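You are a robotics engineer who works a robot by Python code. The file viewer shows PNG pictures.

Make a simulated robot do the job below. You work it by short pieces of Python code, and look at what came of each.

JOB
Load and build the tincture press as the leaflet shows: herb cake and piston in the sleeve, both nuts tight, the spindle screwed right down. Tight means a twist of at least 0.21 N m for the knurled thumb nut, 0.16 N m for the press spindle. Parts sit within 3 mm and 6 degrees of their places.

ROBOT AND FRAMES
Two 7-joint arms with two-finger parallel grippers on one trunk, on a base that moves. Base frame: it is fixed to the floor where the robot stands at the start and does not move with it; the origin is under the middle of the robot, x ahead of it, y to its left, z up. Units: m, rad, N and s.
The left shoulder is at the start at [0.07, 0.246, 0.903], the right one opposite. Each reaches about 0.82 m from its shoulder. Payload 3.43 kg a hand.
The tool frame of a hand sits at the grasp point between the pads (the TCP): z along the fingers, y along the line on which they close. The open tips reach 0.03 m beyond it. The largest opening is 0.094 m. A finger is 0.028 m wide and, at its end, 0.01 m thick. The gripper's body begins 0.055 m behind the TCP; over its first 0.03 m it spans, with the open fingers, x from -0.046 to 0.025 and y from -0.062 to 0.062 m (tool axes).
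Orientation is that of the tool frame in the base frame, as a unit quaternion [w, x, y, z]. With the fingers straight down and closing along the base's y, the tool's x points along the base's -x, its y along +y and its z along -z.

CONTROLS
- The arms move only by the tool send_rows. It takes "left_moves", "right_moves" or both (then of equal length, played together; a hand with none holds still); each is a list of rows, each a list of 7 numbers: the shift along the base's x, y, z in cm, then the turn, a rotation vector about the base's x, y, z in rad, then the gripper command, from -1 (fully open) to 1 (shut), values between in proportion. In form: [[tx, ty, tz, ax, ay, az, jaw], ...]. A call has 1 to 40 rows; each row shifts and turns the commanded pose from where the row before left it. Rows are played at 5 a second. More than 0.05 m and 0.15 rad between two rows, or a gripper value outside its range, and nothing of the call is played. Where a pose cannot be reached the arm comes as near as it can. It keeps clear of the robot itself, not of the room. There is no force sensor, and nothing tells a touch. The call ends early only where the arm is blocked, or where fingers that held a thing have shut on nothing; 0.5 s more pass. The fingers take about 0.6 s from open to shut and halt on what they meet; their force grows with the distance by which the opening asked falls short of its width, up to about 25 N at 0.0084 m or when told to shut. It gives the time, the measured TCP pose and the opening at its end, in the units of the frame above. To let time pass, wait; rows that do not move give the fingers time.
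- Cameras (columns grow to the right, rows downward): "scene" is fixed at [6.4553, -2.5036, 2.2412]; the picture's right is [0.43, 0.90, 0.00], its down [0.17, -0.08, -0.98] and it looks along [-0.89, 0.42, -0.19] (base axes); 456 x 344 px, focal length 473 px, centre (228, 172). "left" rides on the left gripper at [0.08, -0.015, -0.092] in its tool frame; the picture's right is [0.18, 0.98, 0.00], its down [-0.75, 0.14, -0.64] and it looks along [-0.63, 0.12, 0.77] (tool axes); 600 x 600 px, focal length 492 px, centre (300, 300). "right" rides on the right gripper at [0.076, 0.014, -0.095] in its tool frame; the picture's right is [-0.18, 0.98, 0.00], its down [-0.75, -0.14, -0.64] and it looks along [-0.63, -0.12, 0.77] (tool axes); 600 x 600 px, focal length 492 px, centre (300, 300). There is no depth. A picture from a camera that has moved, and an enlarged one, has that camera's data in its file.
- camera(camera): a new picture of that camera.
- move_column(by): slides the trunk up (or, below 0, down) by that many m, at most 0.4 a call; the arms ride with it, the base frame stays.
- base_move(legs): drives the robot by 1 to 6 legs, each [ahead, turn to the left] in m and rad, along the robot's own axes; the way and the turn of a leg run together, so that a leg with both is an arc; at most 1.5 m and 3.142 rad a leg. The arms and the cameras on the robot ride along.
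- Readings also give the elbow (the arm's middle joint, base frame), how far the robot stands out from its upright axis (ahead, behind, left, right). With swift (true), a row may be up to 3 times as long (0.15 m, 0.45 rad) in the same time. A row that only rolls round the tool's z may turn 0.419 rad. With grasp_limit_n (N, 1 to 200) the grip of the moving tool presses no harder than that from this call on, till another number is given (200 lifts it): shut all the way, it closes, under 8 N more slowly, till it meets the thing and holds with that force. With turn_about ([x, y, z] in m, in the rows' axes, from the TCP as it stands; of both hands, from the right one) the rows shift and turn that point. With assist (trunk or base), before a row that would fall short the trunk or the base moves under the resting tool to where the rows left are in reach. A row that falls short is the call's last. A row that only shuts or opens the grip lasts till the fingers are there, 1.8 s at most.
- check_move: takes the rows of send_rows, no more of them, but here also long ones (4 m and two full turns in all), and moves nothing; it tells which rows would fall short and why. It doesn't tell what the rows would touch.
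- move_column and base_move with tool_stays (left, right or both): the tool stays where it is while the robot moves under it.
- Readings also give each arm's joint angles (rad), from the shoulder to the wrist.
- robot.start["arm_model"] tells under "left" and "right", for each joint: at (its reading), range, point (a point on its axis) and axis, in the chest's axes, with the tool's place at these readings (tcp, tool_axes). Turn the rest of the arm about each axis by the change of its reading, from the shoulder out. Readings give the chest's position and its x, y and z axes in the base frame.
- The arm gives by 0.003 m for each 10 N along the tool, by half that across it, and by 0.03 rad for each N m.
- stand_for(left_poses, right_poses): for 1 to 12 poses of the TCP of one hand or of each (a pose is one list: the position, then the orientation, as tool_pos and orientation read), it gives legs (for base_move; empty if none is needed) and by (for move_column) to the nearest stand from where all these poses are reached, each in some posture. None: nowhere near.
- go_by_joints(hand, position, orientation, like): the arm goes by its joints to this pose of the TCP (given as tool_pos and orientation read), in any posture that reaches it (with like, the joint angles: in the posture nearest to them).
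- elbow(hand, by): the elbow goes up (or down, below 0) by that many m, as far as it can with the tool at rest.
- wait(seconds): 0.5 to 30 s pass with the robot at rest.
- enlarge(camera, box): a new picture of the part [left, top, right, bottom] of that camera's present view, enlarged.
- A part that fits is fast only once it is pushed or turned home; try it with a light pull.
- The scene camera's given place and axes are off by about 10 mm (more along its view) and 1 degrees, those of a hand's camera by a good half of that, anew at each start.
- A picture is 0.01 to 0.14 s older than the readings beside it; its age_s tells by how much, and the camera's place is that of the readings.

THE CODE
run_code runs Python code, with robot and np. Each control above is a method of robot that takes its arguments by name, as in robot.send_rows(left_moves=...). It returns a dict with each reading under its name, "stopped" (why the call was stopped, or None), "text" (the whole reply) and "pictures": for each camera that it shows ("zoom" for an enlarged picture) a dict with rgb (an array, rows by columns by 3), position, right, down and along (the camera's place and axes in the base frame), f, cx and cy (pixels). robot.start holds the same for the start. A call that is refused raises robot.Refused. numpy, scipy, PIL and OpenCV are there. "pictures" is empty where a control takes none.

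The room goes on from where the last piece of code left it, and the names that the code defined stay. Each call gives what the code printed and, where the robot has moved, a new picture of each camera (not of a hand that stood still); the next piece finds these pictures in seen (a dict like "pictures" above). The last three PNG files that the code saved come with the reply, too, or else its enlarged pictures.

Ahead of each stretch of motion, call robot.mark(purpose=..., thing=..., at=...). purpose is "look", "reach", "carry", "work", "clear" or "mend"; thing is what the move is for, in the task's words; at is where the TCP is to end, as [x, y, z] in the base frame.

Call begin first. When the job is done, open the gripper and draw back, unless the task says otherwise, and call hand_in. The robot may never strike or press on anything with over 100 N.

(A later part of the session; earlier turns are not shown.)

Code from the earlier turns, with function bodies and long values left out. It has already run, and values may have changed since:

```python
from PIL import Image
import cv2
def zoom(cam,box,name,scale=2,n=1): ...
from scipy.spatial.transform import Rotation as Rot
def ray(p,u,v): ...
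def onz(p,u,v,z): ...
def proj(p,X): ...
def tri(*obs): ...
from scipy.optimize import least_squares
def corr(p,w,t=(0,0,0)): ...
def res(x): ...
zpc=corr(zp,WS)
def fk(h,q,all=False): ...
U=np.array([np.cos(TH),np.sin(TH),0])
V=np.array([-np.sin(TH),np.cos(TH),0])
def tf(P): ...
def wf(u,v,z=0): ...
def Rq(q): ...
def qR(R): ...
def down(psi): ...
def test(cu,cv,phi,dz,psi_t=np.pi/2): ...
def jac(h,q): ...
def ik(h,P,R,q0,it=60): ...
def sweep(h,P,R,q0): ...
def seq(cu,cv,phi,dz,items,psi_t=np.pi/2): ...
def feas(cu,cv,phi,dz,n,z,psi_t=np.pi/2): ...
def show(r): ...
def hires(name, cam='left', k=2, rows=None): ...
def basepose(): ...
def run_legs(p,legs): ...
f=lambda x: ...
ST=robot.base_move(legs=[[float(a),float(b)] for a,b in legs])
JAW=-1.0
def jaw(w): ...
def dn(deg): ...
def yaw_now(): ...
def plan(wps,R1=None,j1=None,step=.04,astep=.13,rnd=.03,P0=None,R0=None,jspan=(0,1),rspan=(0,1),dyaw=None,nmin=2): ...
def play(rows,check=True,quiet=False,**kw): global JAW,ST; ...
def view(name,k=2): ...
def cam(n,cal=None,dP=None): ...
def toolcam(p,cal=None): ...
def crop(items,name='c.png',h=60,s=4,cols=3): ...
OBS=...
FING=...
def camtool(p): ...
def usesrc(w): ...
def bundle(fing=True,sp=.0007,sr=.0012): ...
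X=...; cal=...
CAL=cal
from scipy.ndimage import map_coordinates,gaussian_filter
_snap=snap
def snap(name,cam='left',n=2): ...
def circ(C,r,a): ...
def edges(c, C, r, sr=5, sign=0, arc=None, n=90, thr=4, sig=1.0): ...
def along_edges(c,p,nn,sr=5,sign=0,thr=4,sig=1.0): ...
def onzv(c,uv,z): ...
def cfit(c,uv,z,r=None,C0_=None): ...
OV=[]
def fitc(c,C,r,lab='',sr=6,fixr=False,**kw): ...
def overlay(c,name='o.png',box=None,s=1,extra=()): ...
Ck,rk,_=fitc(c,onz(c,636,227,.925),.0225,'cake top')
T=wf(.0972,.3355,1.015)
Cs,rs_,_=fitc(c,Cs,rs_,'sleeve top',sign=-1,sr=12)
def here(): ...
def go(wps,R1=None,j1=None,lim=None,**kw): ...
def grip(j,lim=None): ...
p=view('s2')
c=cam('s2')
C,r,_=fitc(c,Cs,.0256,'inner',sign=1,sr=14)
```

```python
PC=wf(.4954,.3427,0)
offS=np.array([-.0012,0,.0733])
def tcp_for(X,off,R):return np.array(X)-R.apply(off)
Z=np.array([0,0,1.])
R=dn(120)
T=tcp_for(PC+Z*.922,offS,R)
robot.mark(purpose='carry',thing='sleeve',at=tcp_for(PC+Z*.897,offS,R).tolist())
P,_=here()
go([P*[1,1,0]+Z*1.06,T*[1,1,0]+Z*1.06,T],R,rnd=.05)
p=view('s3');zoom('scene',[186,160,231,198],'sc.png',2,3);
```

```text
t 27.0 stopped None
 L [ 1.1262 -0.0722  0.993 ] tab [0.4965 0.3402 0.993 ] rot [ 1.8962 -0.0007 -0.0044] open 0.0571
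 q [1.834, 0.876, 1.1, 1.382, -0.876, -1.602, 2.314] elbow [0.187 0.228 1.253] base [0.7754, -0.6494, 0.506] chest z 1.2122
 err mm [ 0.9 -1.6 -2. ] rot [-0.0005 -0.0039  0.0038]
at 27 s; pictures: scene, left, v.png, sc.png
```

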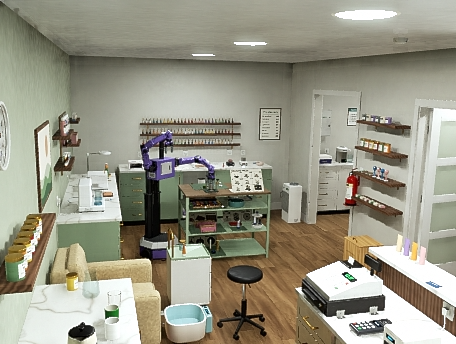

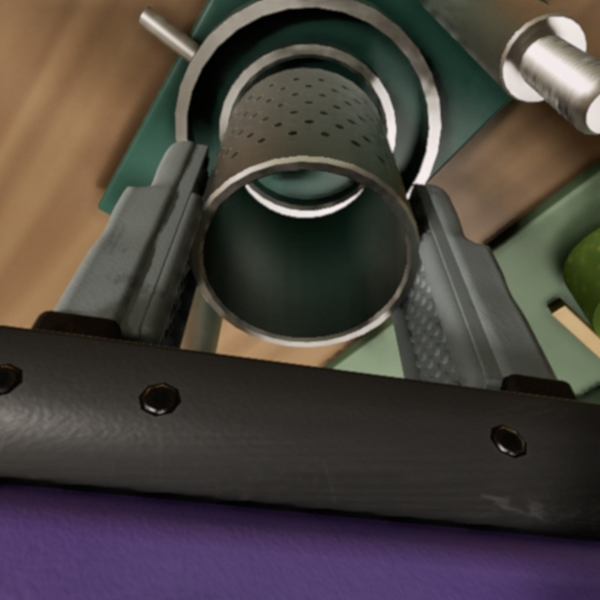

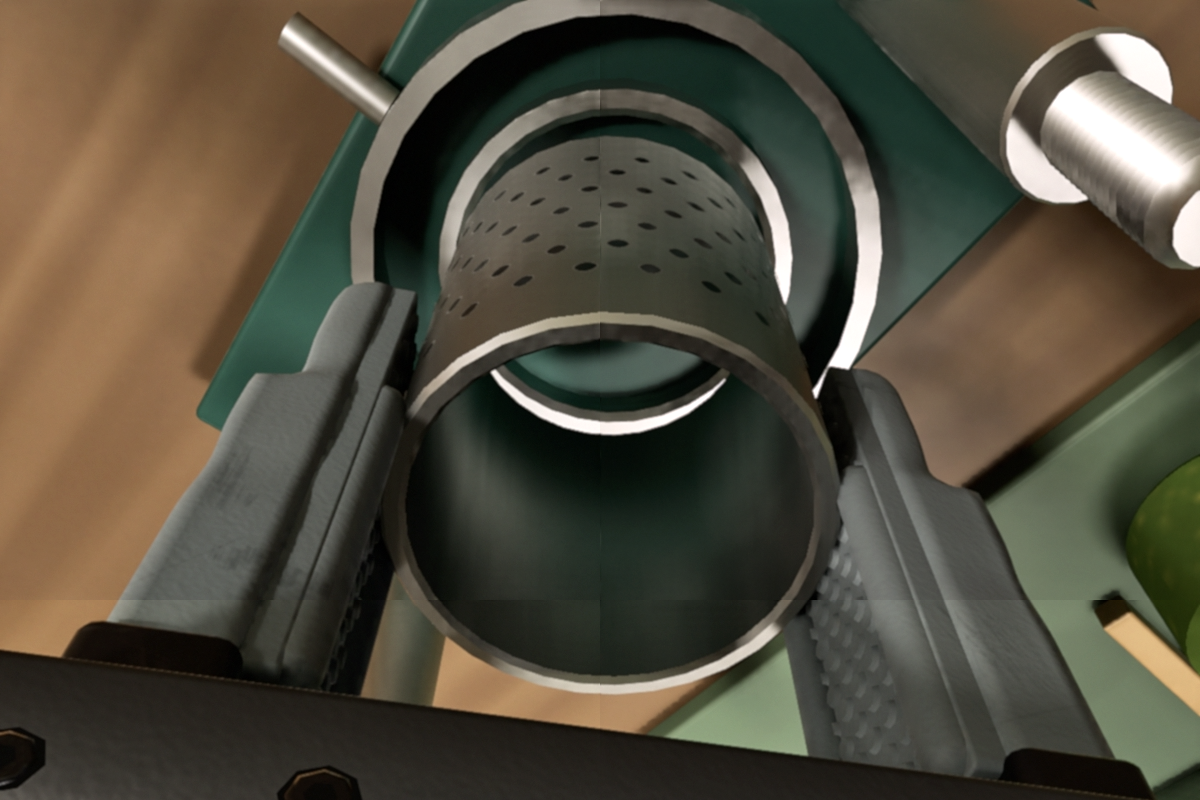

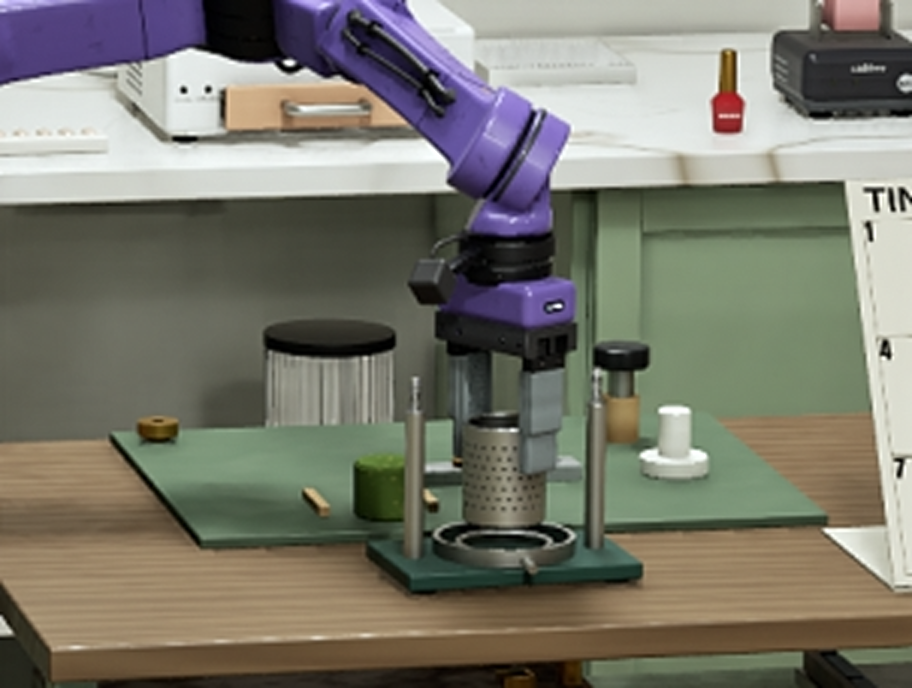

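```python
CIR={}   # name -> dict(C,r,obs={view:edge points}); the part of the name before ':' is the shared axis
def addc(name,view_,C,r,**kw):
    c=cam(view_);C,r,e=fitc(c,np.array(C),r,name+' '+view_,**kw)
    CIR.setdefault(name,dict(C=C,r=r,obs={}))['obs'][view_]=e;return C,r
for v in('a3','b1','s3'):
    OV.clear()
    addc('press:ringo',v,PC+Z*.903,.0345,sign=-1,sr=8 if v=='s3' else 4)
    addc('press:ringi',v,PC+Z*.903,.0302,sign=1,sr=8 if v=='s3' else 3)
    addc('press:trayo',v,PC+Z*.908,.0504,sign=-1,sr=8 if v=='s3' else 4)
    addc('press:trayi',v,PC+Z*.908,.0462,sign=1,sr=8 if v=='s3' else 3)
c=cam('s3');B=c['P']+c['R'].apply(offS);print('pred bottom',tf(B))
fitc(c,B,.0286,'bottom outer',arc=(-60,60),fixr=True);fitc(c,B,.0256,'bottom inner',arc=(130,230),fixr=True,sign=-1)
overlay(c,box=[300,0,950,500],s=2)
OV.clear()
for v in('b1','s1'):addc('sleeve0:i',v,Cs,.0256,sign=1,sr=6)
OV.clear()
def bundle(sp=.0006,sr=.0012):
    names=list(OBS);views=sorted({o[0] for v in OBS.values() for o in v}|{v for c in CIR.values() for v in c['obs']})
    cn=list(CIR);ax=sorted({k.split(':')[0] for k in cn})
    X0=[tri(*[(cam(n),u,v) for n,u,v in OBS[k]])[0] for k in names]
    A_=[[CIR[k]['C'][:2] for k in cn if k.split(':')[0]==a][0] for a in ax];Z_=[[CIR[k]['C'][2],CIR[k]['r']] for k in cn]
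    def un(x):
        a,b,c,d,e,f=np.split(x,np.cumsum([6,1,6*len(views),3*len(names),2*len(ax)]))
        return a,b[0],c.reshape(-1,6),d.reshape(-1,3),e.reshape(-1,2),f.reshape(-1,2)
    def rs(x):
        cal,hw,d,X,A,ZR=un(x)
        cs={n:cam(n,cal,d[i]) for i,n in enumerate(views)}
        r=[cal[:3]/.01,cal[3:]/.006,(d[:,:3]/sr).ravel(),(d[:,3:]/sp).ravel(),[(hw-.0135)/.001]]
        for k,P in zip(names,X):
            for n,u,v in OBS[k]:r.append((proj(cs[n],P)-[u,v])/(.7*cs[n]['f']/983))
        for k,(z,rr) in zip(cn,ZR):
            xy=A[ax.index(k.split(':')[0])]
            for n,e in CIR[k]['obs'].items():
                Q=onzv(cs[n],e,z);dist=np.linalg.norm(Q[0]-cs[n]['position'])
                r.append((np.linalg.norm(Q[:,:2]-xy,axis=1)-rr)/(dist/983*1.6))
        for p,uv,(a,b) in FING:r.append((proj(toolcam(p,cal),[a*hw,b*.047,.03])-uv)/p['f']*.14/.0003)
        return np.concatenate(r)
    s=least_squares(rs,np.r_[CAL,.0135,np.zeros(6*len(views)),np.ravel(X0),np.ravel(A_),np.ravel(Z_)],x_scale=.001)
    sd=np.sqrt(np.diag(np.linalg.pinv(s.jac.T@s.jac)))
    print('cost',round(2*s.cost,1),'dof',len(s.fun)-len(s.x),'cal',s.x[:7],'sd',sd[:7])
    cal,hw,d,X,A,ZR=un(s.x)
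    for k,(z,rr) in zip(cn,ZR):CIR[k]['C']=np.r_[A[ax.index(k.split(':')[0])],z];CIR[k]['r']=rr
    return cal,dict(zip(names,X)),dict(zip(views,d)),s
def report():
    for k in X:print(k,tf(X[k]))
    for k in CIR:print(k,tf(CIR[k]['C']),round(CIR[k]['r'],4))
CAL,X,D,s=bundle();report();print(D)
c=cam('s3',dP=D['s3']);B=c['P']+c['R'].apply(offS);print('pred bottom',tf(B))
fitc(c,B,.0286,'bottom outer',arc=(-60,60),fixr=True);fitc(c,B,.0256,'bottom inner',arc=(130,230),fixr=True,sign=-1);fitc(c,B+Z*.07,.0256,'top inner',sign=1);OV.clear()
```

```text
press:ringo a3 [0.495  0.3427 0.903 ] r 0.0344 n 87 87 rms 0.06
press:ringi a3 [0.495  0.3427 0.903 ] r 0.0307 n 74 74 rms 0.08
press:trayo a3 [0.4949 0.3424 0.908 ] r 0.0504 n 73 77 rms 0.09
press:trayi a3 [0.495  0.3424 0.908 ] r 0.0455 n 85 85 rms 0.08
press:ringo b1 [0.4956 0.343  0.903 ] r 0.0345 n 73 74 rms 0.07
press:ringi b1 [0.4954 0.3418 0.903 ] r 0.0298 n 61 65 rms 0.18
press:trayo b1 [0.4953 0.3426 0.908 ] r 0.0504 n 57 59 rms 0.10
press:trayi b1 [0.4954 0.3426 0.908 ] r 0.0457 n 61 61 rms 0.08
press:ringo s3 [0.4938 0.3425 0.903 ] r 0.0344 n 60 64 rms 0.10
press:ringi s3 [0.4949 0.3419 0.903 ] r 0.0301 n 46 51 rms 0.14
press:trayo s3 [0.494  0.3423 0.908 ] r 0.0503 n 42 42 rms 0.09
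press:trayi s3 [0.4941 0.3422 0.908 ] r 0.0460 n 52 52 rms 0.08
pred bottom [0.4966 0.3411 0.92  ]
bottom outer [0.4961 0.341  0.92  ] r 0.0286 n 30 30 rms 0.13
bottom inner [0.4956 0.3423 0.92  ] r 0.0256 n 8 8 rms 0.03
sleeve0:i b1 [0.0972 0.3357 0.96  ] r 0.0260 n 73 87 rms 0.09
sleeve0:i s1 [0.0978 0.3345 0.96  ] r 0.0255 n 80 83 rms 0.11
cost 153.7 dof 932 cal [ 0.0092 -0.0017  0.0028 -0.0086  0.0014 -0.006   0.0136] sd [0.0013 0.0014 0.0014 0.0003 0.0003 0.0004 0.0002]
stud1 [0.4995 0.2759 1.025 ]
stud2 [0.4907 0.4084 1.0235]
m4 [0.386  0.6053 0.8901]
m2 [0.0269 0.6062 0.8911]
leaf [0.4069 0.5948 0.8839]
hole2 [0.2348 0.4396 0.9027]
pist [0.2366 0.528  0.9375]
bc [0.4351 0.4216 0.8962]
press:ringo [0.4952 0.3418 0.9049] 0.0341
press:ringi [0.4952 0.3418 0.9021] 0.0303
press:trayo [0.4952 0.3418 0.9089] 0.0501
press:trayi [0.4952 0.3418 0.9088] 0.0457
sleeve0:i [0.0967 0.3356 0.9581] 0.026
{'a0': array([-0.0001, -0.    , -0.0001,  0.    , -0.0001, -0.    ]), 'a1': array([-0.0003,  0.0005, -0.0002, -0.0001, -0.0001, -0.0001]), 'a3': array([ 0.0002,  0.0001, -0.0003, -0.    ,  0.0002,  0.0001]), 'b1': array([ 0.    ,  0.0003,  0.0004, -0.0002,  0.    , -0.0007]), 's1': array([-0.0001, -0.    ,  0.    , -0.0004,  0.0003,  0.0005]), 's3': array([ 0.0005,  0.0001, -0.    ,  0.0007, -0.0003,  0.0002])}
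pred bottom [0.4973 0.3409 0.9202]
bottom outer [0.4969 0.3409 0.9202] r 0.0286 n 30 30 rms 0.13
bottom inner [0.4963 0.3422 0.9202] r 0.0256 n 9 9 rms 0.04
top inner [0.4969 0.3407 0.9902] r 0.0257 n 71 71 rms 0.11
at 27 s; pictures: o.png
```

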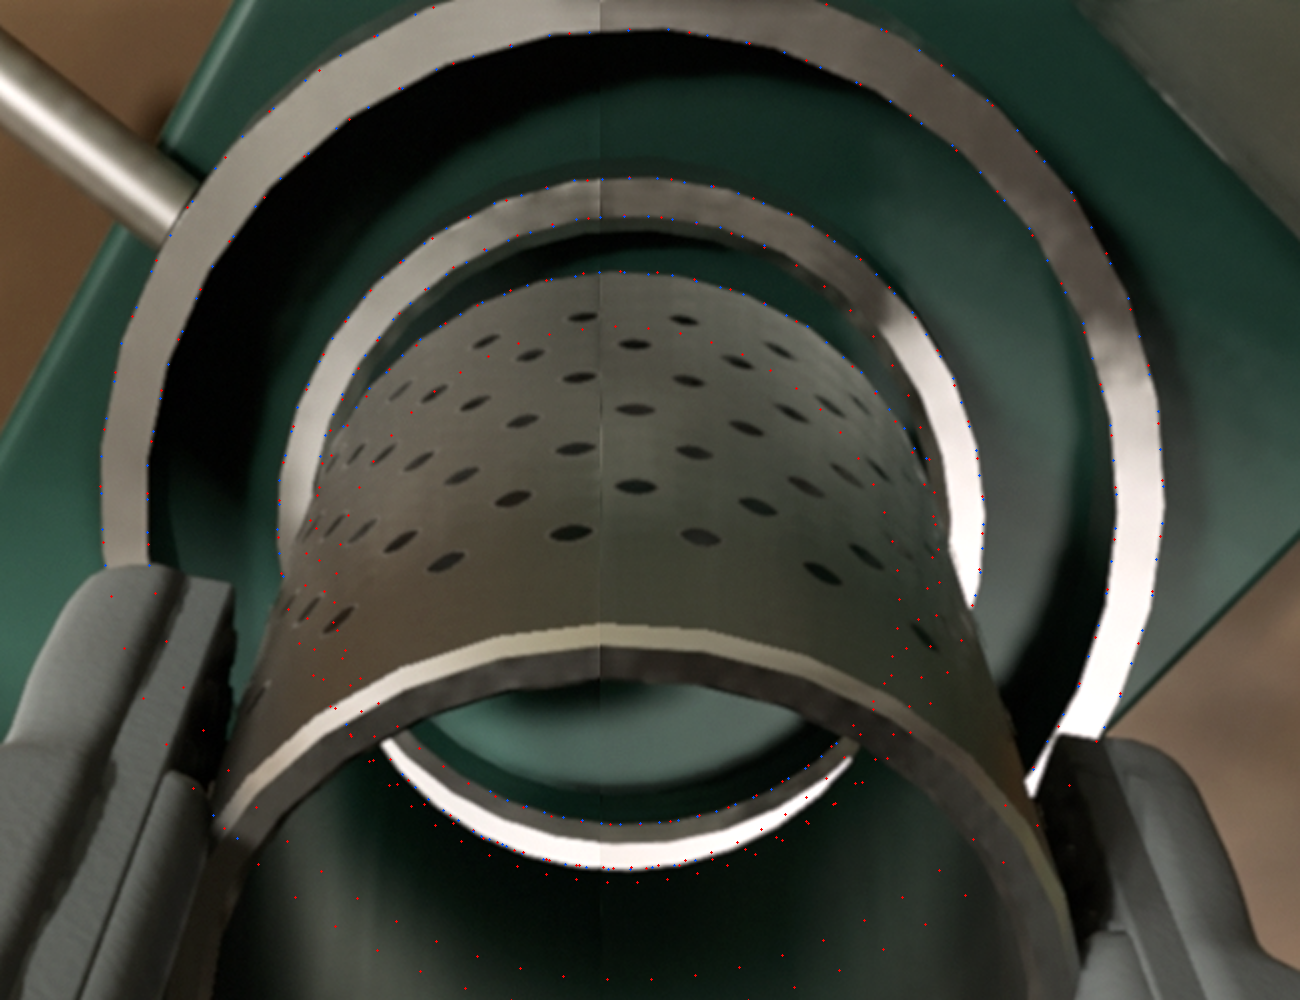

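```python
del CIR['press:ringi'];del CIR['sleeve0:i']
PC=CIR['press:trayo']['C']*[1,1,0]
def rel(du,dv,dz,n=3,rot=(0,0,0),j=None,**kw):
    d=(du*U+dv*V+dz*Z)*100/n;j0=JAW;j=JAW if j is None else j
    return play([[*map(float,d),*[float(x)/n for x in rot],j0+(j-j0)*(i+1)/n] for i in range(n)],check=False,**kw)
rel(-.0016,.0008,-.0125)
p=view('s4');c=cam('s4');B=c['P']+c['R'].apply(offS);print('pred bottom',tf(B))
fitc(c,B,.0286,'bottom outer',arc=(-60,60),fixr=True,sr=3)
for k,sg in(('press:trayo',-1),('press:trayi',1),('press:ringo',-1)):fitc(c,CIR[k]['C'],CIR[k]['r'],k,sign=sg,sr=8)
overlay(c,'v.png')
```

```text
t 28.0 stopped None
 L [ 1.124  -0.0693  0.9809] tab [0.4938 0.3426 0.9809] rot [ 1.8962 -0.0007 -0.0044] open 0.0571
 q [1.792, 0.885, 1.126, 1.377, -0.908, -1.587, 2.306] elbow [0.184 0.231 1.247] base [0.7754, -0.6494, 0.504] chest z 1.2131
pred bottom [0.4944 0.3434 0.9076]
bottom outer [0.4941 0.3435 0.9076] r 0.0286 n 26 26 rms 0.12
press:trayo [0.4945 0.3423 0.9089] r 0.0500 n 38 38 rms 0.07
press:trayi [0.4945 0.3422 0.9088] r 0.0458 n 48 50 rms 0.07
press:ringo [0.4945 0.3422 0.9049] r 0.0340 n 50 50 rms 0.05
at 28 s; pictures: scene, left, v.png
```

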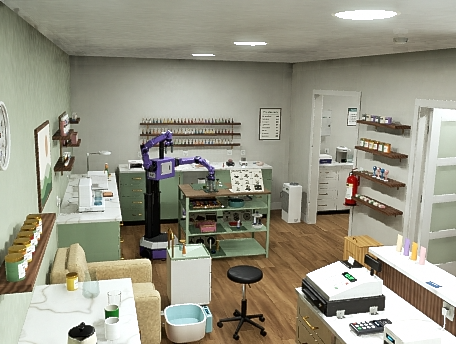

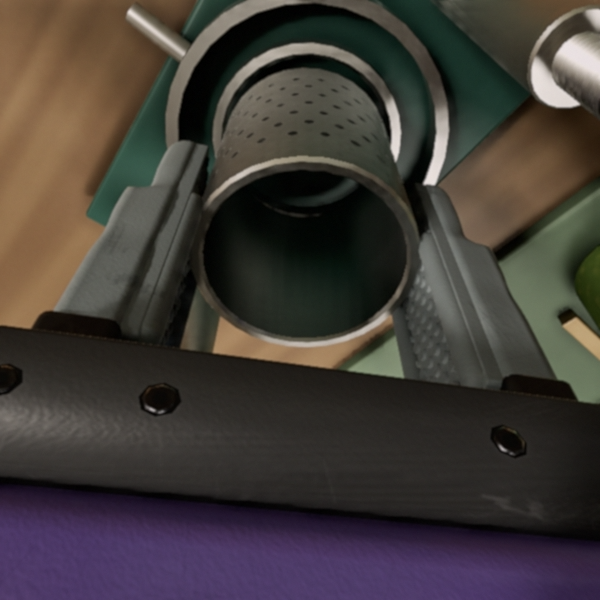

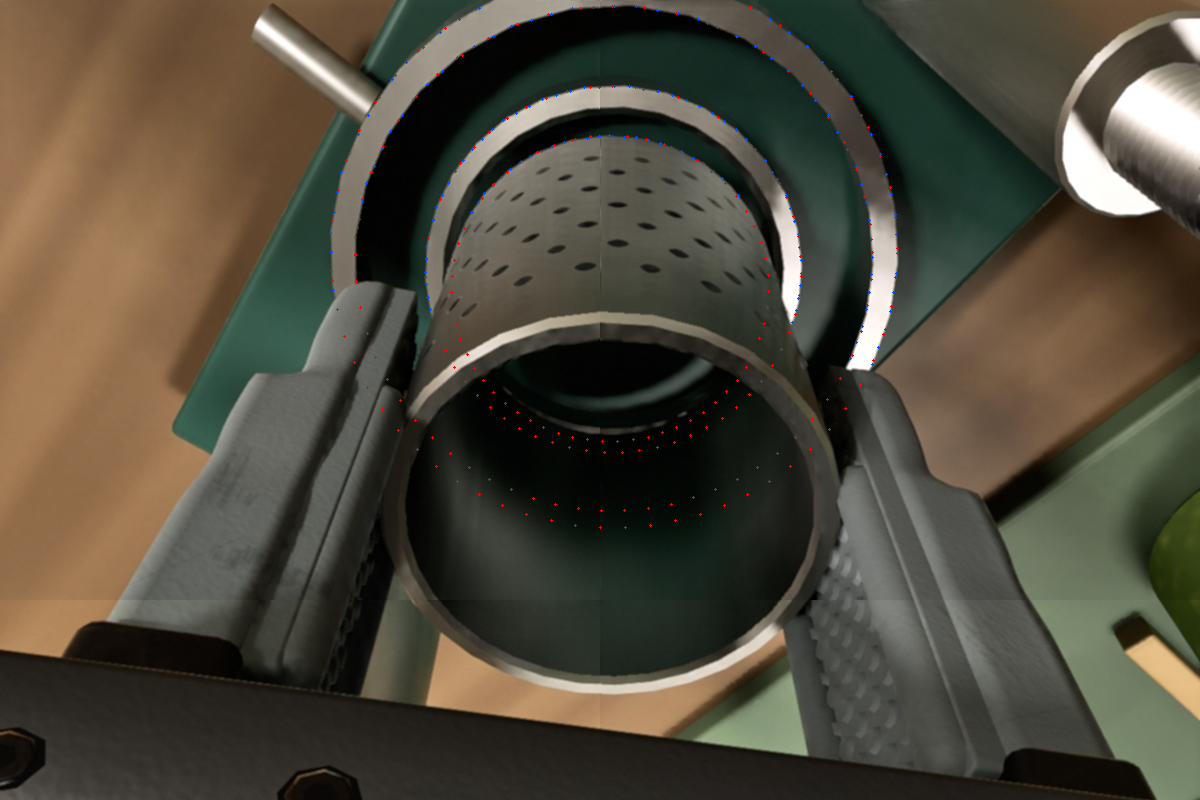

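```python
def relpath(steps,**kw):
    rows=[]
    for du,dv,dz in steps:rows.append([*map(float,(du*U+dv*V+dz*Z)*100),0,0,0,JAW])
    return play(rows,check=False,**kw)
relpath([(.0004,-.0011,-.003),(0,0,-.004),(0,0,-.0035),(0,0,-.0025)])
def presscheck(c,sr=8):
    return [fitc(c,CIR[k]['C'],CIR[k]['r'],k,sign=sg,sr=sr)[0] for k,sg in(('press:trayo',-1),('press:trayi',1),('press:ringo',-1))]
p=view('s5');c=cam('s5');B=c['P']+c['R'].apply(offS);print('pred bottom',tf(B))
fitc(c,B+Z*.07,.0256,'top inner',sign=1);presscheck(c)
overlay(c,'v.png');zoom('scene',[196,168,224,196],'sc.png',2,3);
```

```text
t 29.1 stopped None
 L [ 1.1247 -0.0704  0.9697] tab [0.4947 0.3417 0.9697] rot [ 1.8962 -0.0012 -0.0016] open 0.0571
 q [1.773, 0.878, 1.115, 1.368, -0.922, -1.555, 2.292] elbow [0.191 0.23  1.24 ] base [0.7754, -0.6494, 0.504] chest z 1.2131
pred bottom [0.4942 0.3427 0.8962]
top inner [0.4939 0.3426 0.9662] r 0.0257 n 83 83 rms 0.08
press:trayo [0.4939 0.3422 0.9089] r 0.0501 n 42 42 rms 0.07
press:trayi [0.494  0.3421 0.9088] r 0.0458 n 45 46 rms 0.09
press:ringo [0.494  0.3421 0.9049] r 0.0341 n 49 49 rms 0.08
at 29 s; pictures: scene, left, v.png, sc.png
```

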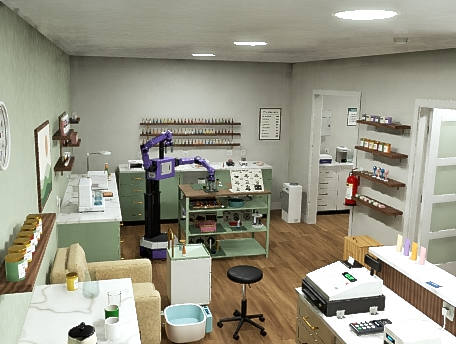

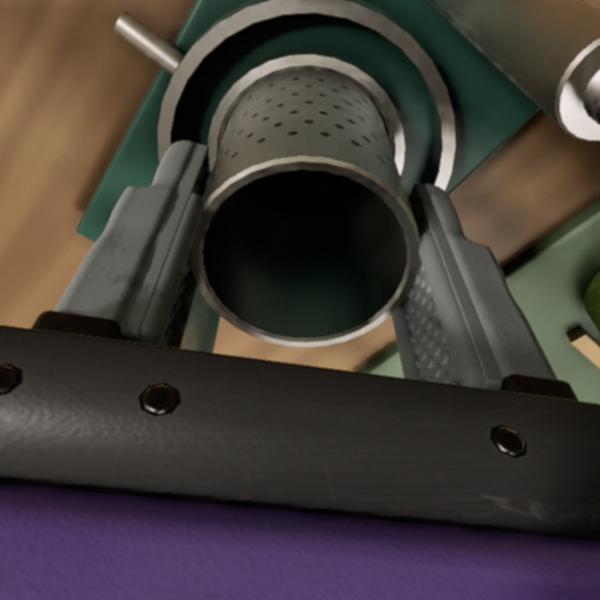

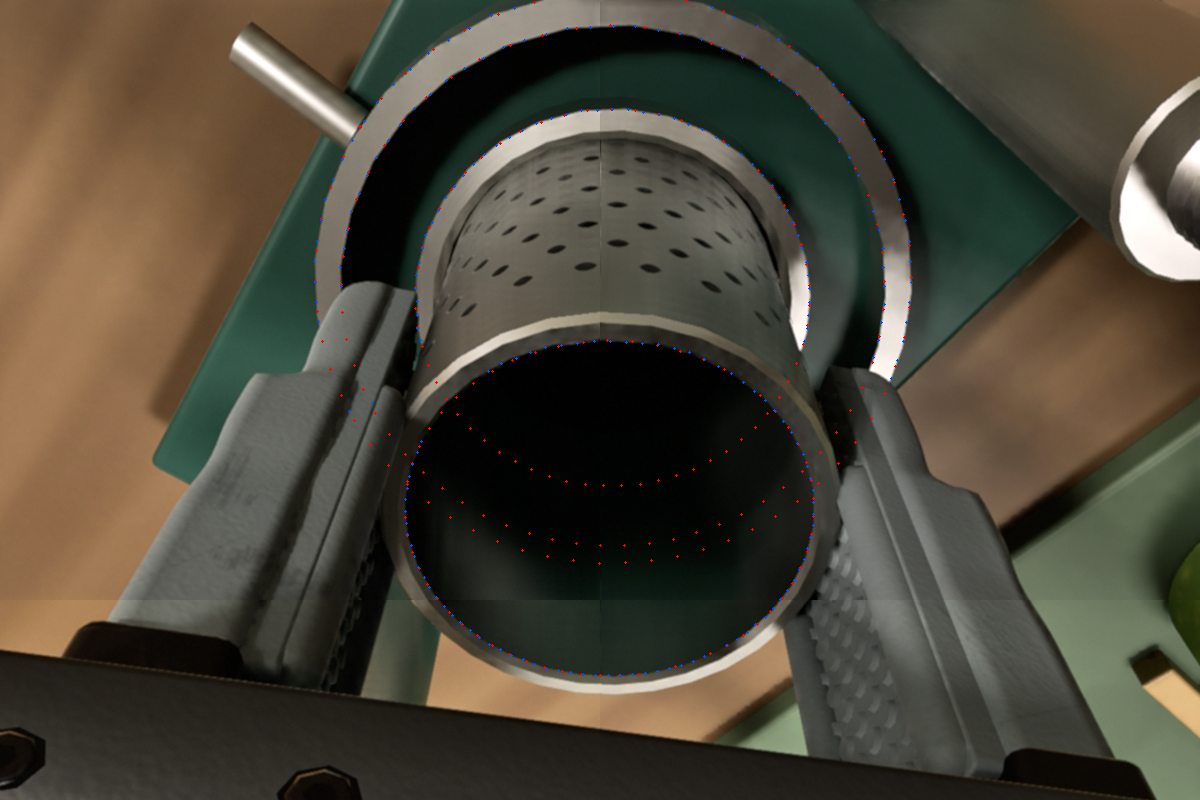

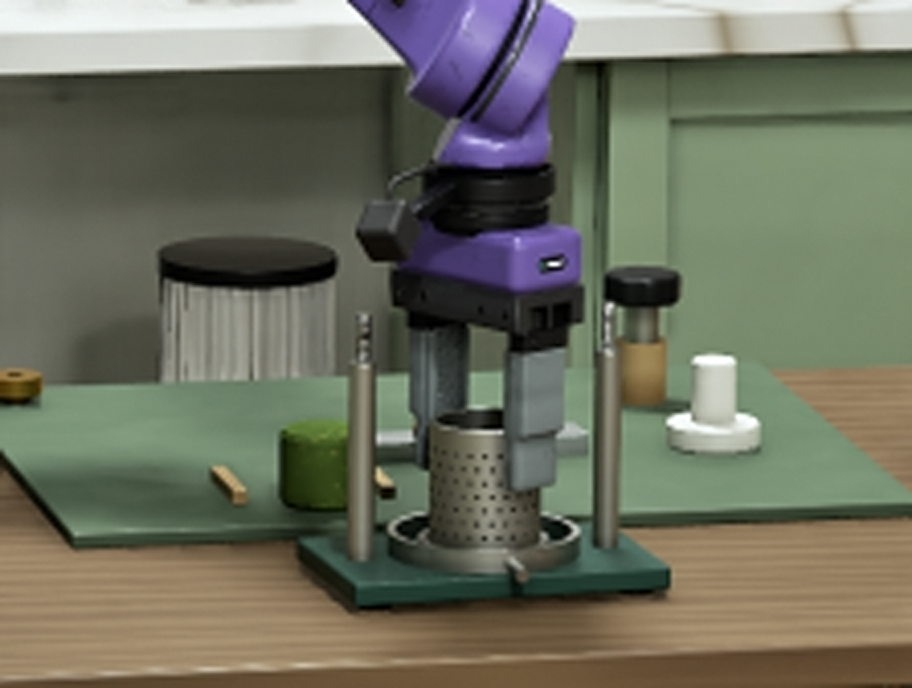

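```python
P,_=here()
robot.mark(purpose='clear',thing='sleeve',at=(P*[1,1,0]+Z*1.03).tolist())
grip(jaw(.072))
Ck=wf(.3373,.2928,.926)
robot.mark(purpose='reach',thing='herb cake',at=(Ck+Z*.016).tolist())
go([P*[1,1,0]+Z*1.035,wf(.42,.335,1.035),Ck*[1,1,0]+Z*1.02,Ck*[1,1,0]+Z*.975],dn(120),jaw(.07),rnd=.025)
p=view('k1');c=cam('k1');Ck,rk,_=fitc(c,Ck,.024,'cake top',sr=10);fitc(c,Ck*[1,1,0]+Z*.89,rk,'cake bot',arc=(-60,60),fixr=True);overlay(c,'v.png')
```

```text
t 29.6 stopped None
 L [ 1.1249 -0.0702  0.9697] tab [0.4948 0.3419 0.9697] rot [ 1.8962 -0.0012 -0.0016] open 0.0722
 q [1.773, 0.876, 1.115, 1.367, -0.922, -1.555, 2.29] elbow [0.191 0.23  1.24 ] base [0.7754, -0.6494, 0.506] chest z 1.2131
t 32.0 stopped None
 L [ 0.962  -0.0902  0.9734] tab [0.3392 0.29   0.9734] rot [1.8974 0.0012 0.0016] open 0.0692
 q [2.018, 1.473, 0.962, 1.977, -1.087, -1.684, 2.402] elbow [0.022 0.195 1.22 ] base [0.7754, -0.6494, 0.504] chest z 1.2128
 err mm [ 1.8 -2.1 -1.8] rot [0.0006 0.0016 0.003 ]
cake top [0.3364 0.2937 0.926 ] r 0.0248 n 82 85 rms 0.06
cake bot [0.3362 0.2941 0.89  ] r 0.0248 n 15 15 rms 0.04
at 32 s; pictures: scene, left, v.png
```

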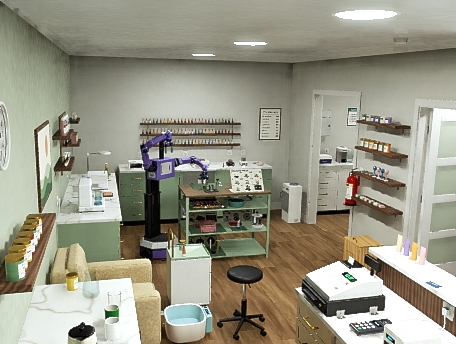

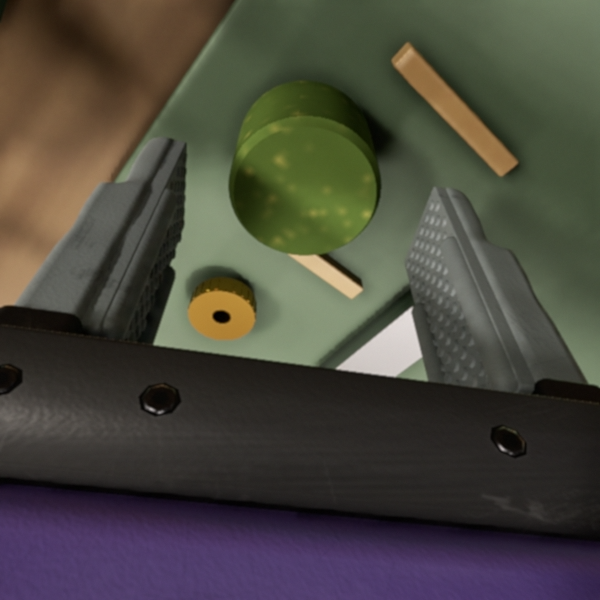

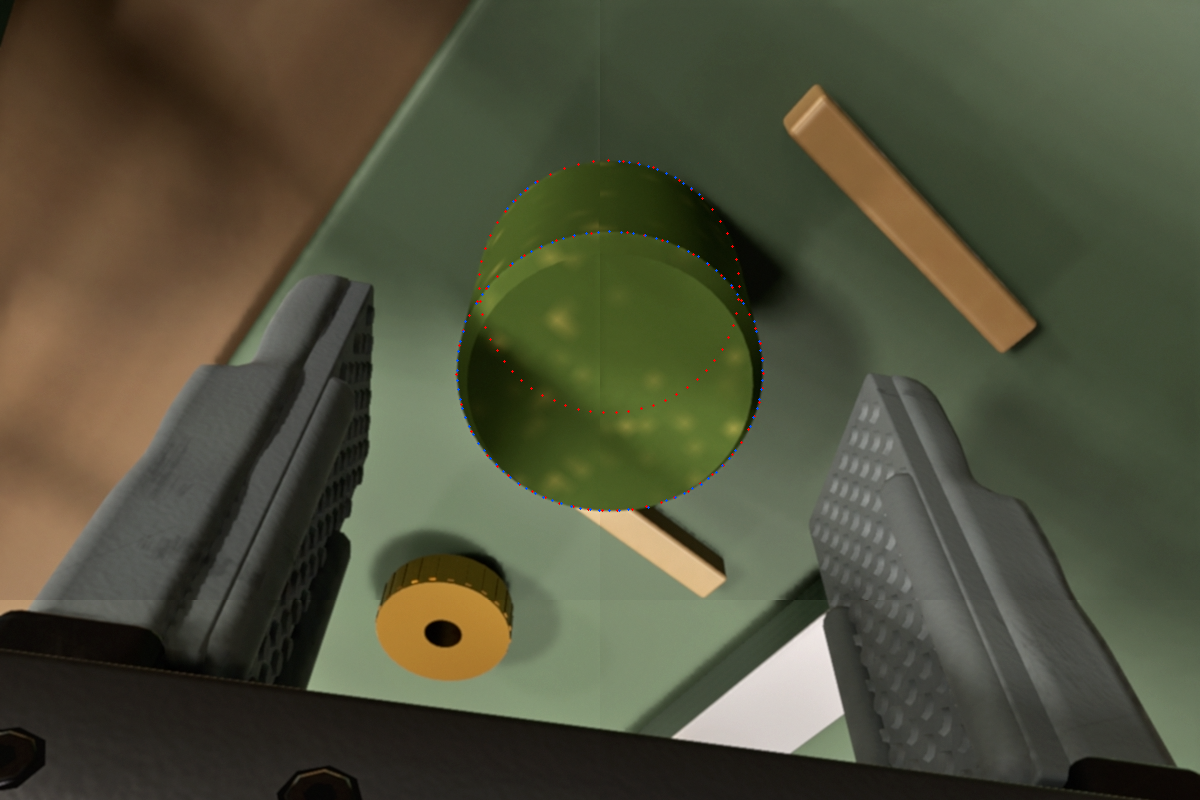

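```python
go([Ck*[1,1,0]+Z*.941],dn(120),step=.02)
grip(1,9)
p=view('k2');c=cam('k2');C,r,_=fitc(c,Ck,rk,'cake top',sr=10);offK=p['R'].inv().apply(C-p['P']);print(offK)
fitc(c,Ck*[1,1,0]+Z*.89,rk,'cake bot',arc=(-60,60),fixr=True);overlay(c,'v.png')
```

```text
t 32.8 stopped None
 L [ 0.9581 -0.0846  0.9422] tab [0.3342 0.2947 0.9422] rot [1.8874 0.     0.    ] open 0.0692
 q [1.969, 1.459, 0.92, 1.95, -1.162, -1.573, 2.337] elbow [0.025 0.194 1.218] base [0.7754, -0.6494, 0.506] chest z 1.2128
 err mm [-2.2  0.9  0.7] rot [-0.001   0.0005 -0.0057]
t 35.0 stopped None
 L [ 0.9581 -0.0843  0.9425] tab [0.3342 0.295  0.9425] rot [ 1.8874 -0.0012 -0.0016] open 0.0479
 q [1.969, 1.459, 0.918, 1.948, -1.162, -1.573, 2.335] elbow [0.025 0.194 1.218] base [0.7754, -0.6494, 0.504] chest z 1.2128
cake top [0.3357 0.2943 0.926 ] r 0.0255 n 29 43 rms 0.21
[ 0.0013 -0.001   0.016 ]
cake bot [0.334  0.2936 0.89  ] r 0.0248 n 11 11 rms 0.03
at 35 s; pictures: scene, left, v.png
```

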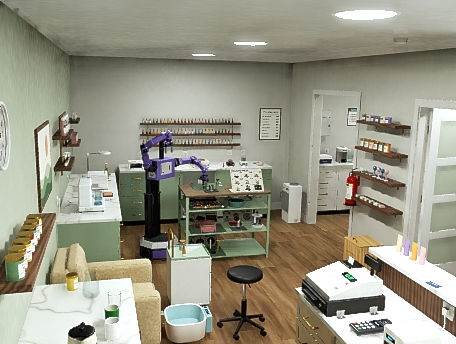

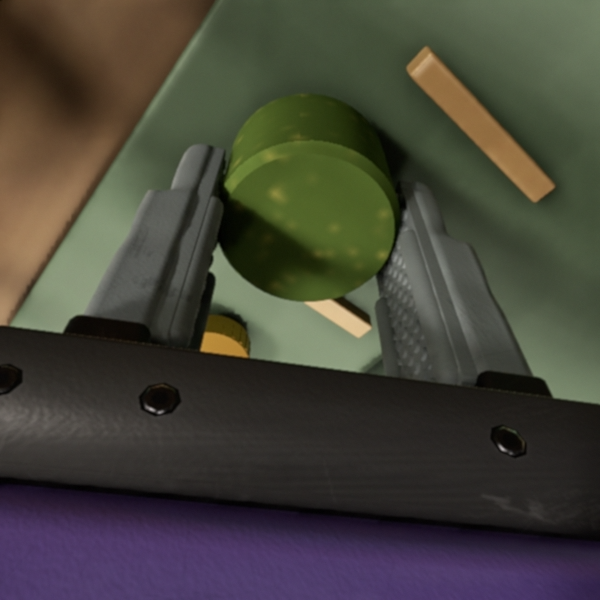

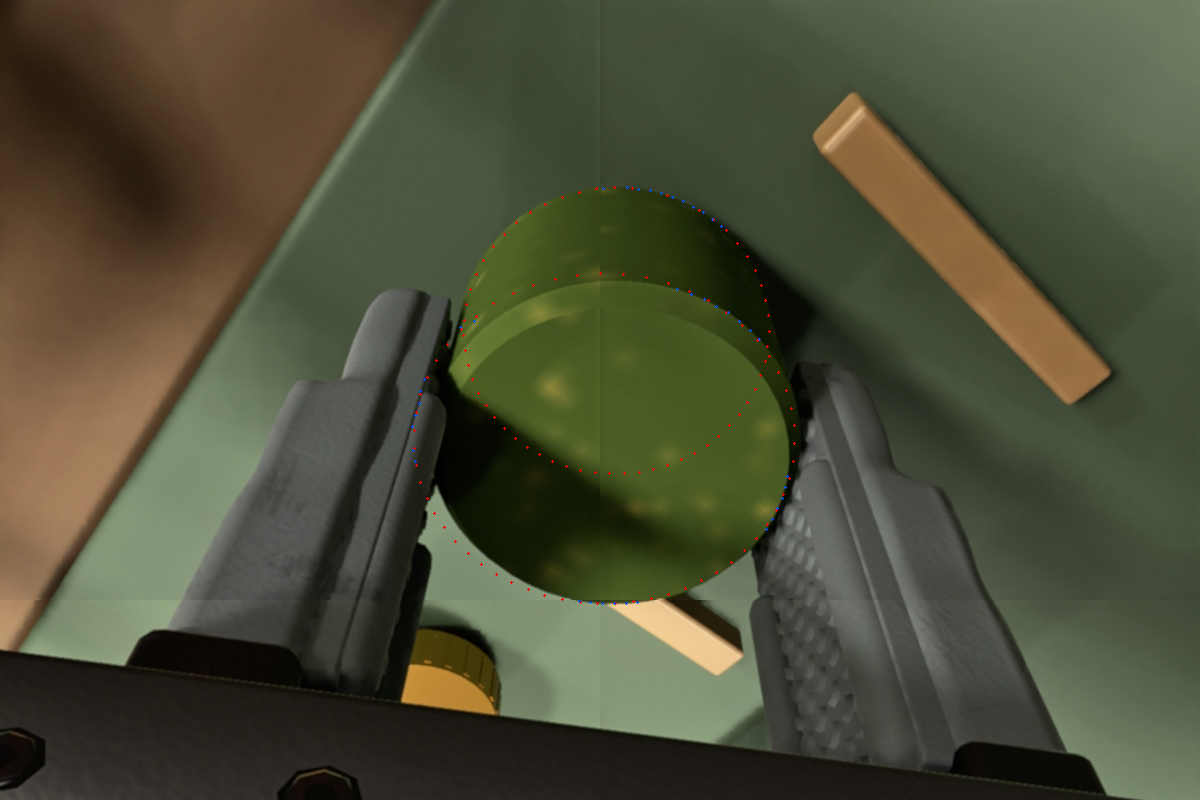

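```python
P,R=here();CMD=P+.0006*U+.0006*V+.0003*Z;CMDR=Rot.from_rotvec([.0005,-.0015,.002])*R
LOG=[]
def play(rows,check=True,quiet=False,**kw):
    global ST,JAW,CMD,CMDR
    if check:
        t=robot.check_move(left_moves=rows)['text']
        if 'every row' not in t:raise RuntimeError(t)
    ST=robot.send_rows(left_moves=rows,**kw);JAW=rows[-1][6]
    for r in rows:CMD=CMD+np.array(r[:3])/100;CMDR=Rot.from_rotvec(r[3:6])*CMDR
    P,R=here();e=((tf(P)-tf(CMD))*1000).round(1);er=((R*CMDR.inv()).as_rotvec()*1000).round(1);LOG.append((tf(CMD),e,er,ST['left_joint angles']))
    print('t',ST['time_s'],'tab',tf(P),'yaw %.1f'%yaw_now(),'open',ST['left_opening'],'err mm',e,'mrad',er)
    if not quiet:print('   q',ST['left_joint angles'],'elbow',tf(ST['left_elbow']).round(3),'chest z',ST['chest position'][2])
    if ST['stopped']:raise RuntimeError(ST['text'])
    return ST
def go(wps,R1=None,j1=None,lim=None,**kw):
    rows=plan(wps,R1,j1,P0=CMD,R0=CMDR,**kw)
    last=rows.pop();rows+=[[x*f for x in last[:6]]+[last[6]] for f in(.75,.25)]
    return play(rows,**({} if lim is None else dict(grasp_limit_n=lim)))
c=cam('k2');C,r,_=fitc(c,c['P']+c['R'].apply([.001,0,.016]),.0247,'cake top',sr=6,arc=[(-50,50),(120,240)]);offK=c['R'].inv().apply(C-c['P'])+[0,0,.036];print(offK);OV.clear()
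R=dn(120);PC=wf(.4946,.3422,0)
T=tcp_for(PC+Z*.973,offK,R)
robot.mark(purpose='carry',thing='herb cake',at=tcp_for(PC+Z*.947,offK,R).tolist())
go([CMD*[1,1,0]+Z*1.05,wf(.42,.338,1.052),T*[1,1,0]+Z*1.05,T],R,rnd=.04)
p=view('k3');c=cam('k3');B=c['P']+c['R'].apply(offK);print('pred bottom',tf(B))
fitc(c,B+Z*.036,.0247,'cake top',sr=4,arc=[(-50,50),(120,240)]);fitc(c,B+Z*.002,.0247,'cake bot',sr=4,arc=(-60,60),fixr=True);presscheck(c)
overlay(c,'v.png');zoom('scene',[196,168,224,196],'sc.png',2,3);
```

```text
cake top [0.3342 0.2935 0.926 ] r 0.0250 n 52 53 rms 0.13
[0.0012 0.0006 0.052 ]
t 37.6 tab [0.4952 0.3432 1.025 ] yaw 119.6 open 0.0479 err mm [ 0.6 -0.3 -0. ] mrad [-1.6  2.2 -5.9]
   q [1.868, 0.885, 1.138, 1.368, -0.827, -1.702, 2.334] elbow [0.182 0.227 1.26 ] chest z 1.2133
pred bottom [0.4951 0.3418 0.973 ]
cake top [0.4952 0.3419 1.009 ] r 0.0251 n 45 45 rms 0.10
cake bot [0.4957 0.3414 0.975 ] r 0.0247 n 24 24 rms 0.04
press:trayo [0.4943 0.3413 0.9089] r 0.0501 n 42 42 rms 0.09
press:trayi [0.4944 0.3412 0.9088] r 0.0457 n 43 43 rms 0.09
press:ringo [0.4943 0.3413 0.9049] r 0.0341 n 50 51 rms 0.06
at 38 s; pictures: scene, left, v.png, sc.png
```

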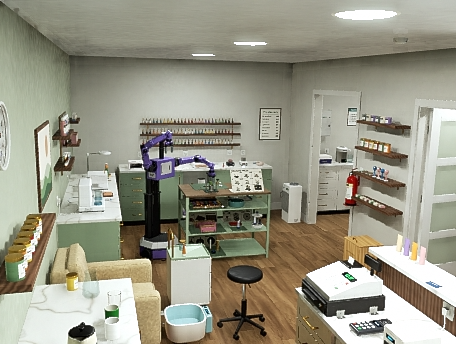

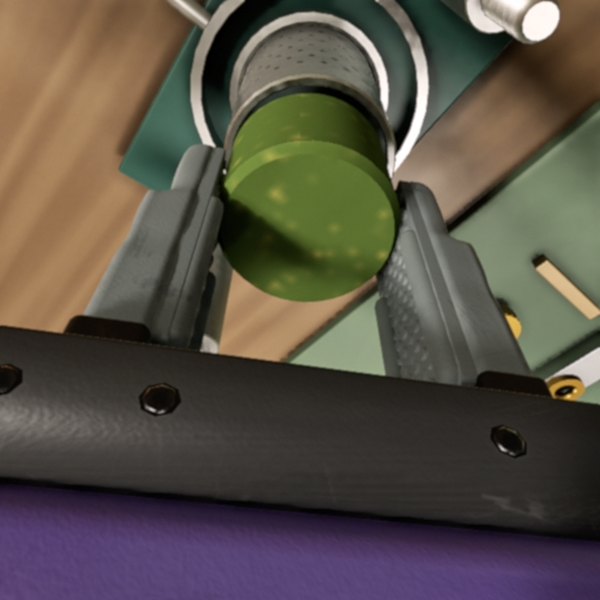

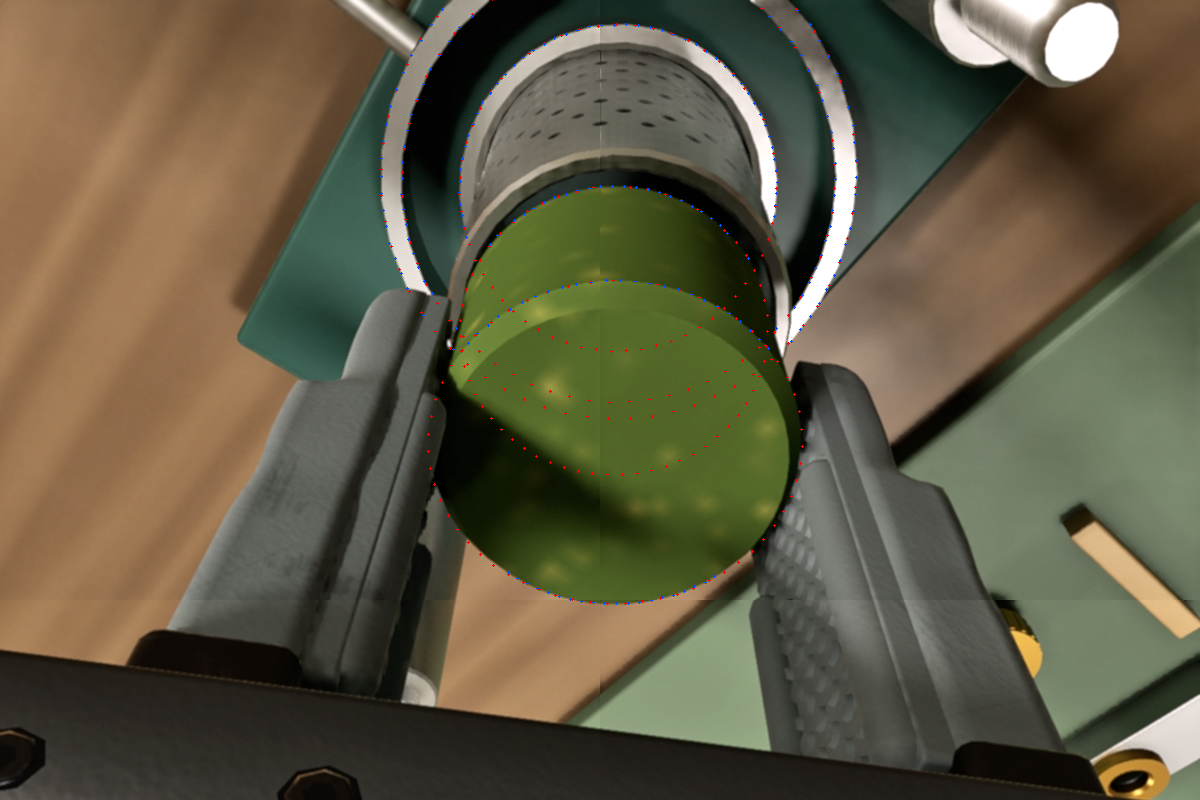

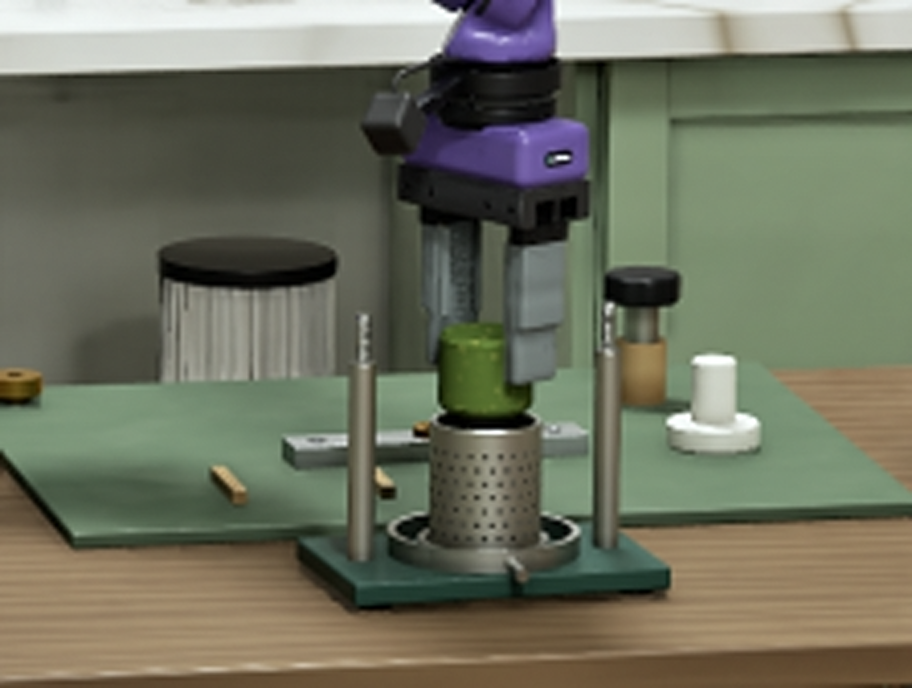

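```python
Cm,_,_=fitc(c,PC+Z*.9662,.0256,'sleeve inner',sign=1,arc=(-90,90),fixr=True);OV.clear()
d=tf(Cm)-np.array([.4954,.3417,0]);print(d);assert np.abs(d[:2]).max()<.002
relpath([(d[0]*.8,d[1]*.8,-.002),(0,0,-.003),(0,0,-.004),(0,0,-.005),(0,0,-.006),(0,0,-.005),(0,0,-.002)])
p=view('k4');c=cam('k4');B=c['P']+c['R'].apply(offK);print('pred bottom',tf(B))
fitc(c,B+Z*.036,.0247,'cake top',sr=4,arc=[(-50,50),(120,240)]);presscheck(c)
overlay(c,'v.png');zoom('scene',[196,168,224,196],'sc.png',2,3);
```

```text
sleeve inner [0.4948 0.3419 0.9662] r 0.0256 n 33 33 rms 0.15
[-0.0006  0.0002  0.9662]
t 39.3 tab [0.4933 0.343  1.0006] yaw 120.0 open 0.0479 err mm [-0.8 -0.7  2.6] mrad [0.3 0.4 2.2]
   q [1.833, 0.881, 1.115, 1.37, -0.867, -1.627, 2.313] elbow [0.184 0.227 1.253] chest z 1.2134
pred bottom [0.4933 0.3417 0.9486]
cake top [0.4933 0.3417 0.9846] r 0.0251 n 46 46 rms 0.12
press:trayo [0.4935 0.3424 0.9089] r 0.0502 n 38 38 rms 0.08
press:trayi [0.4936 0.3423 0.9088] r 0.0459 n 42 43 rms 0.07
press:ringo [0.4936 0.3423 0.9049] r 0.0342 n 50 50 rms 0.06
at 39 s; pictures: scene, left, v.png, sc.png
```

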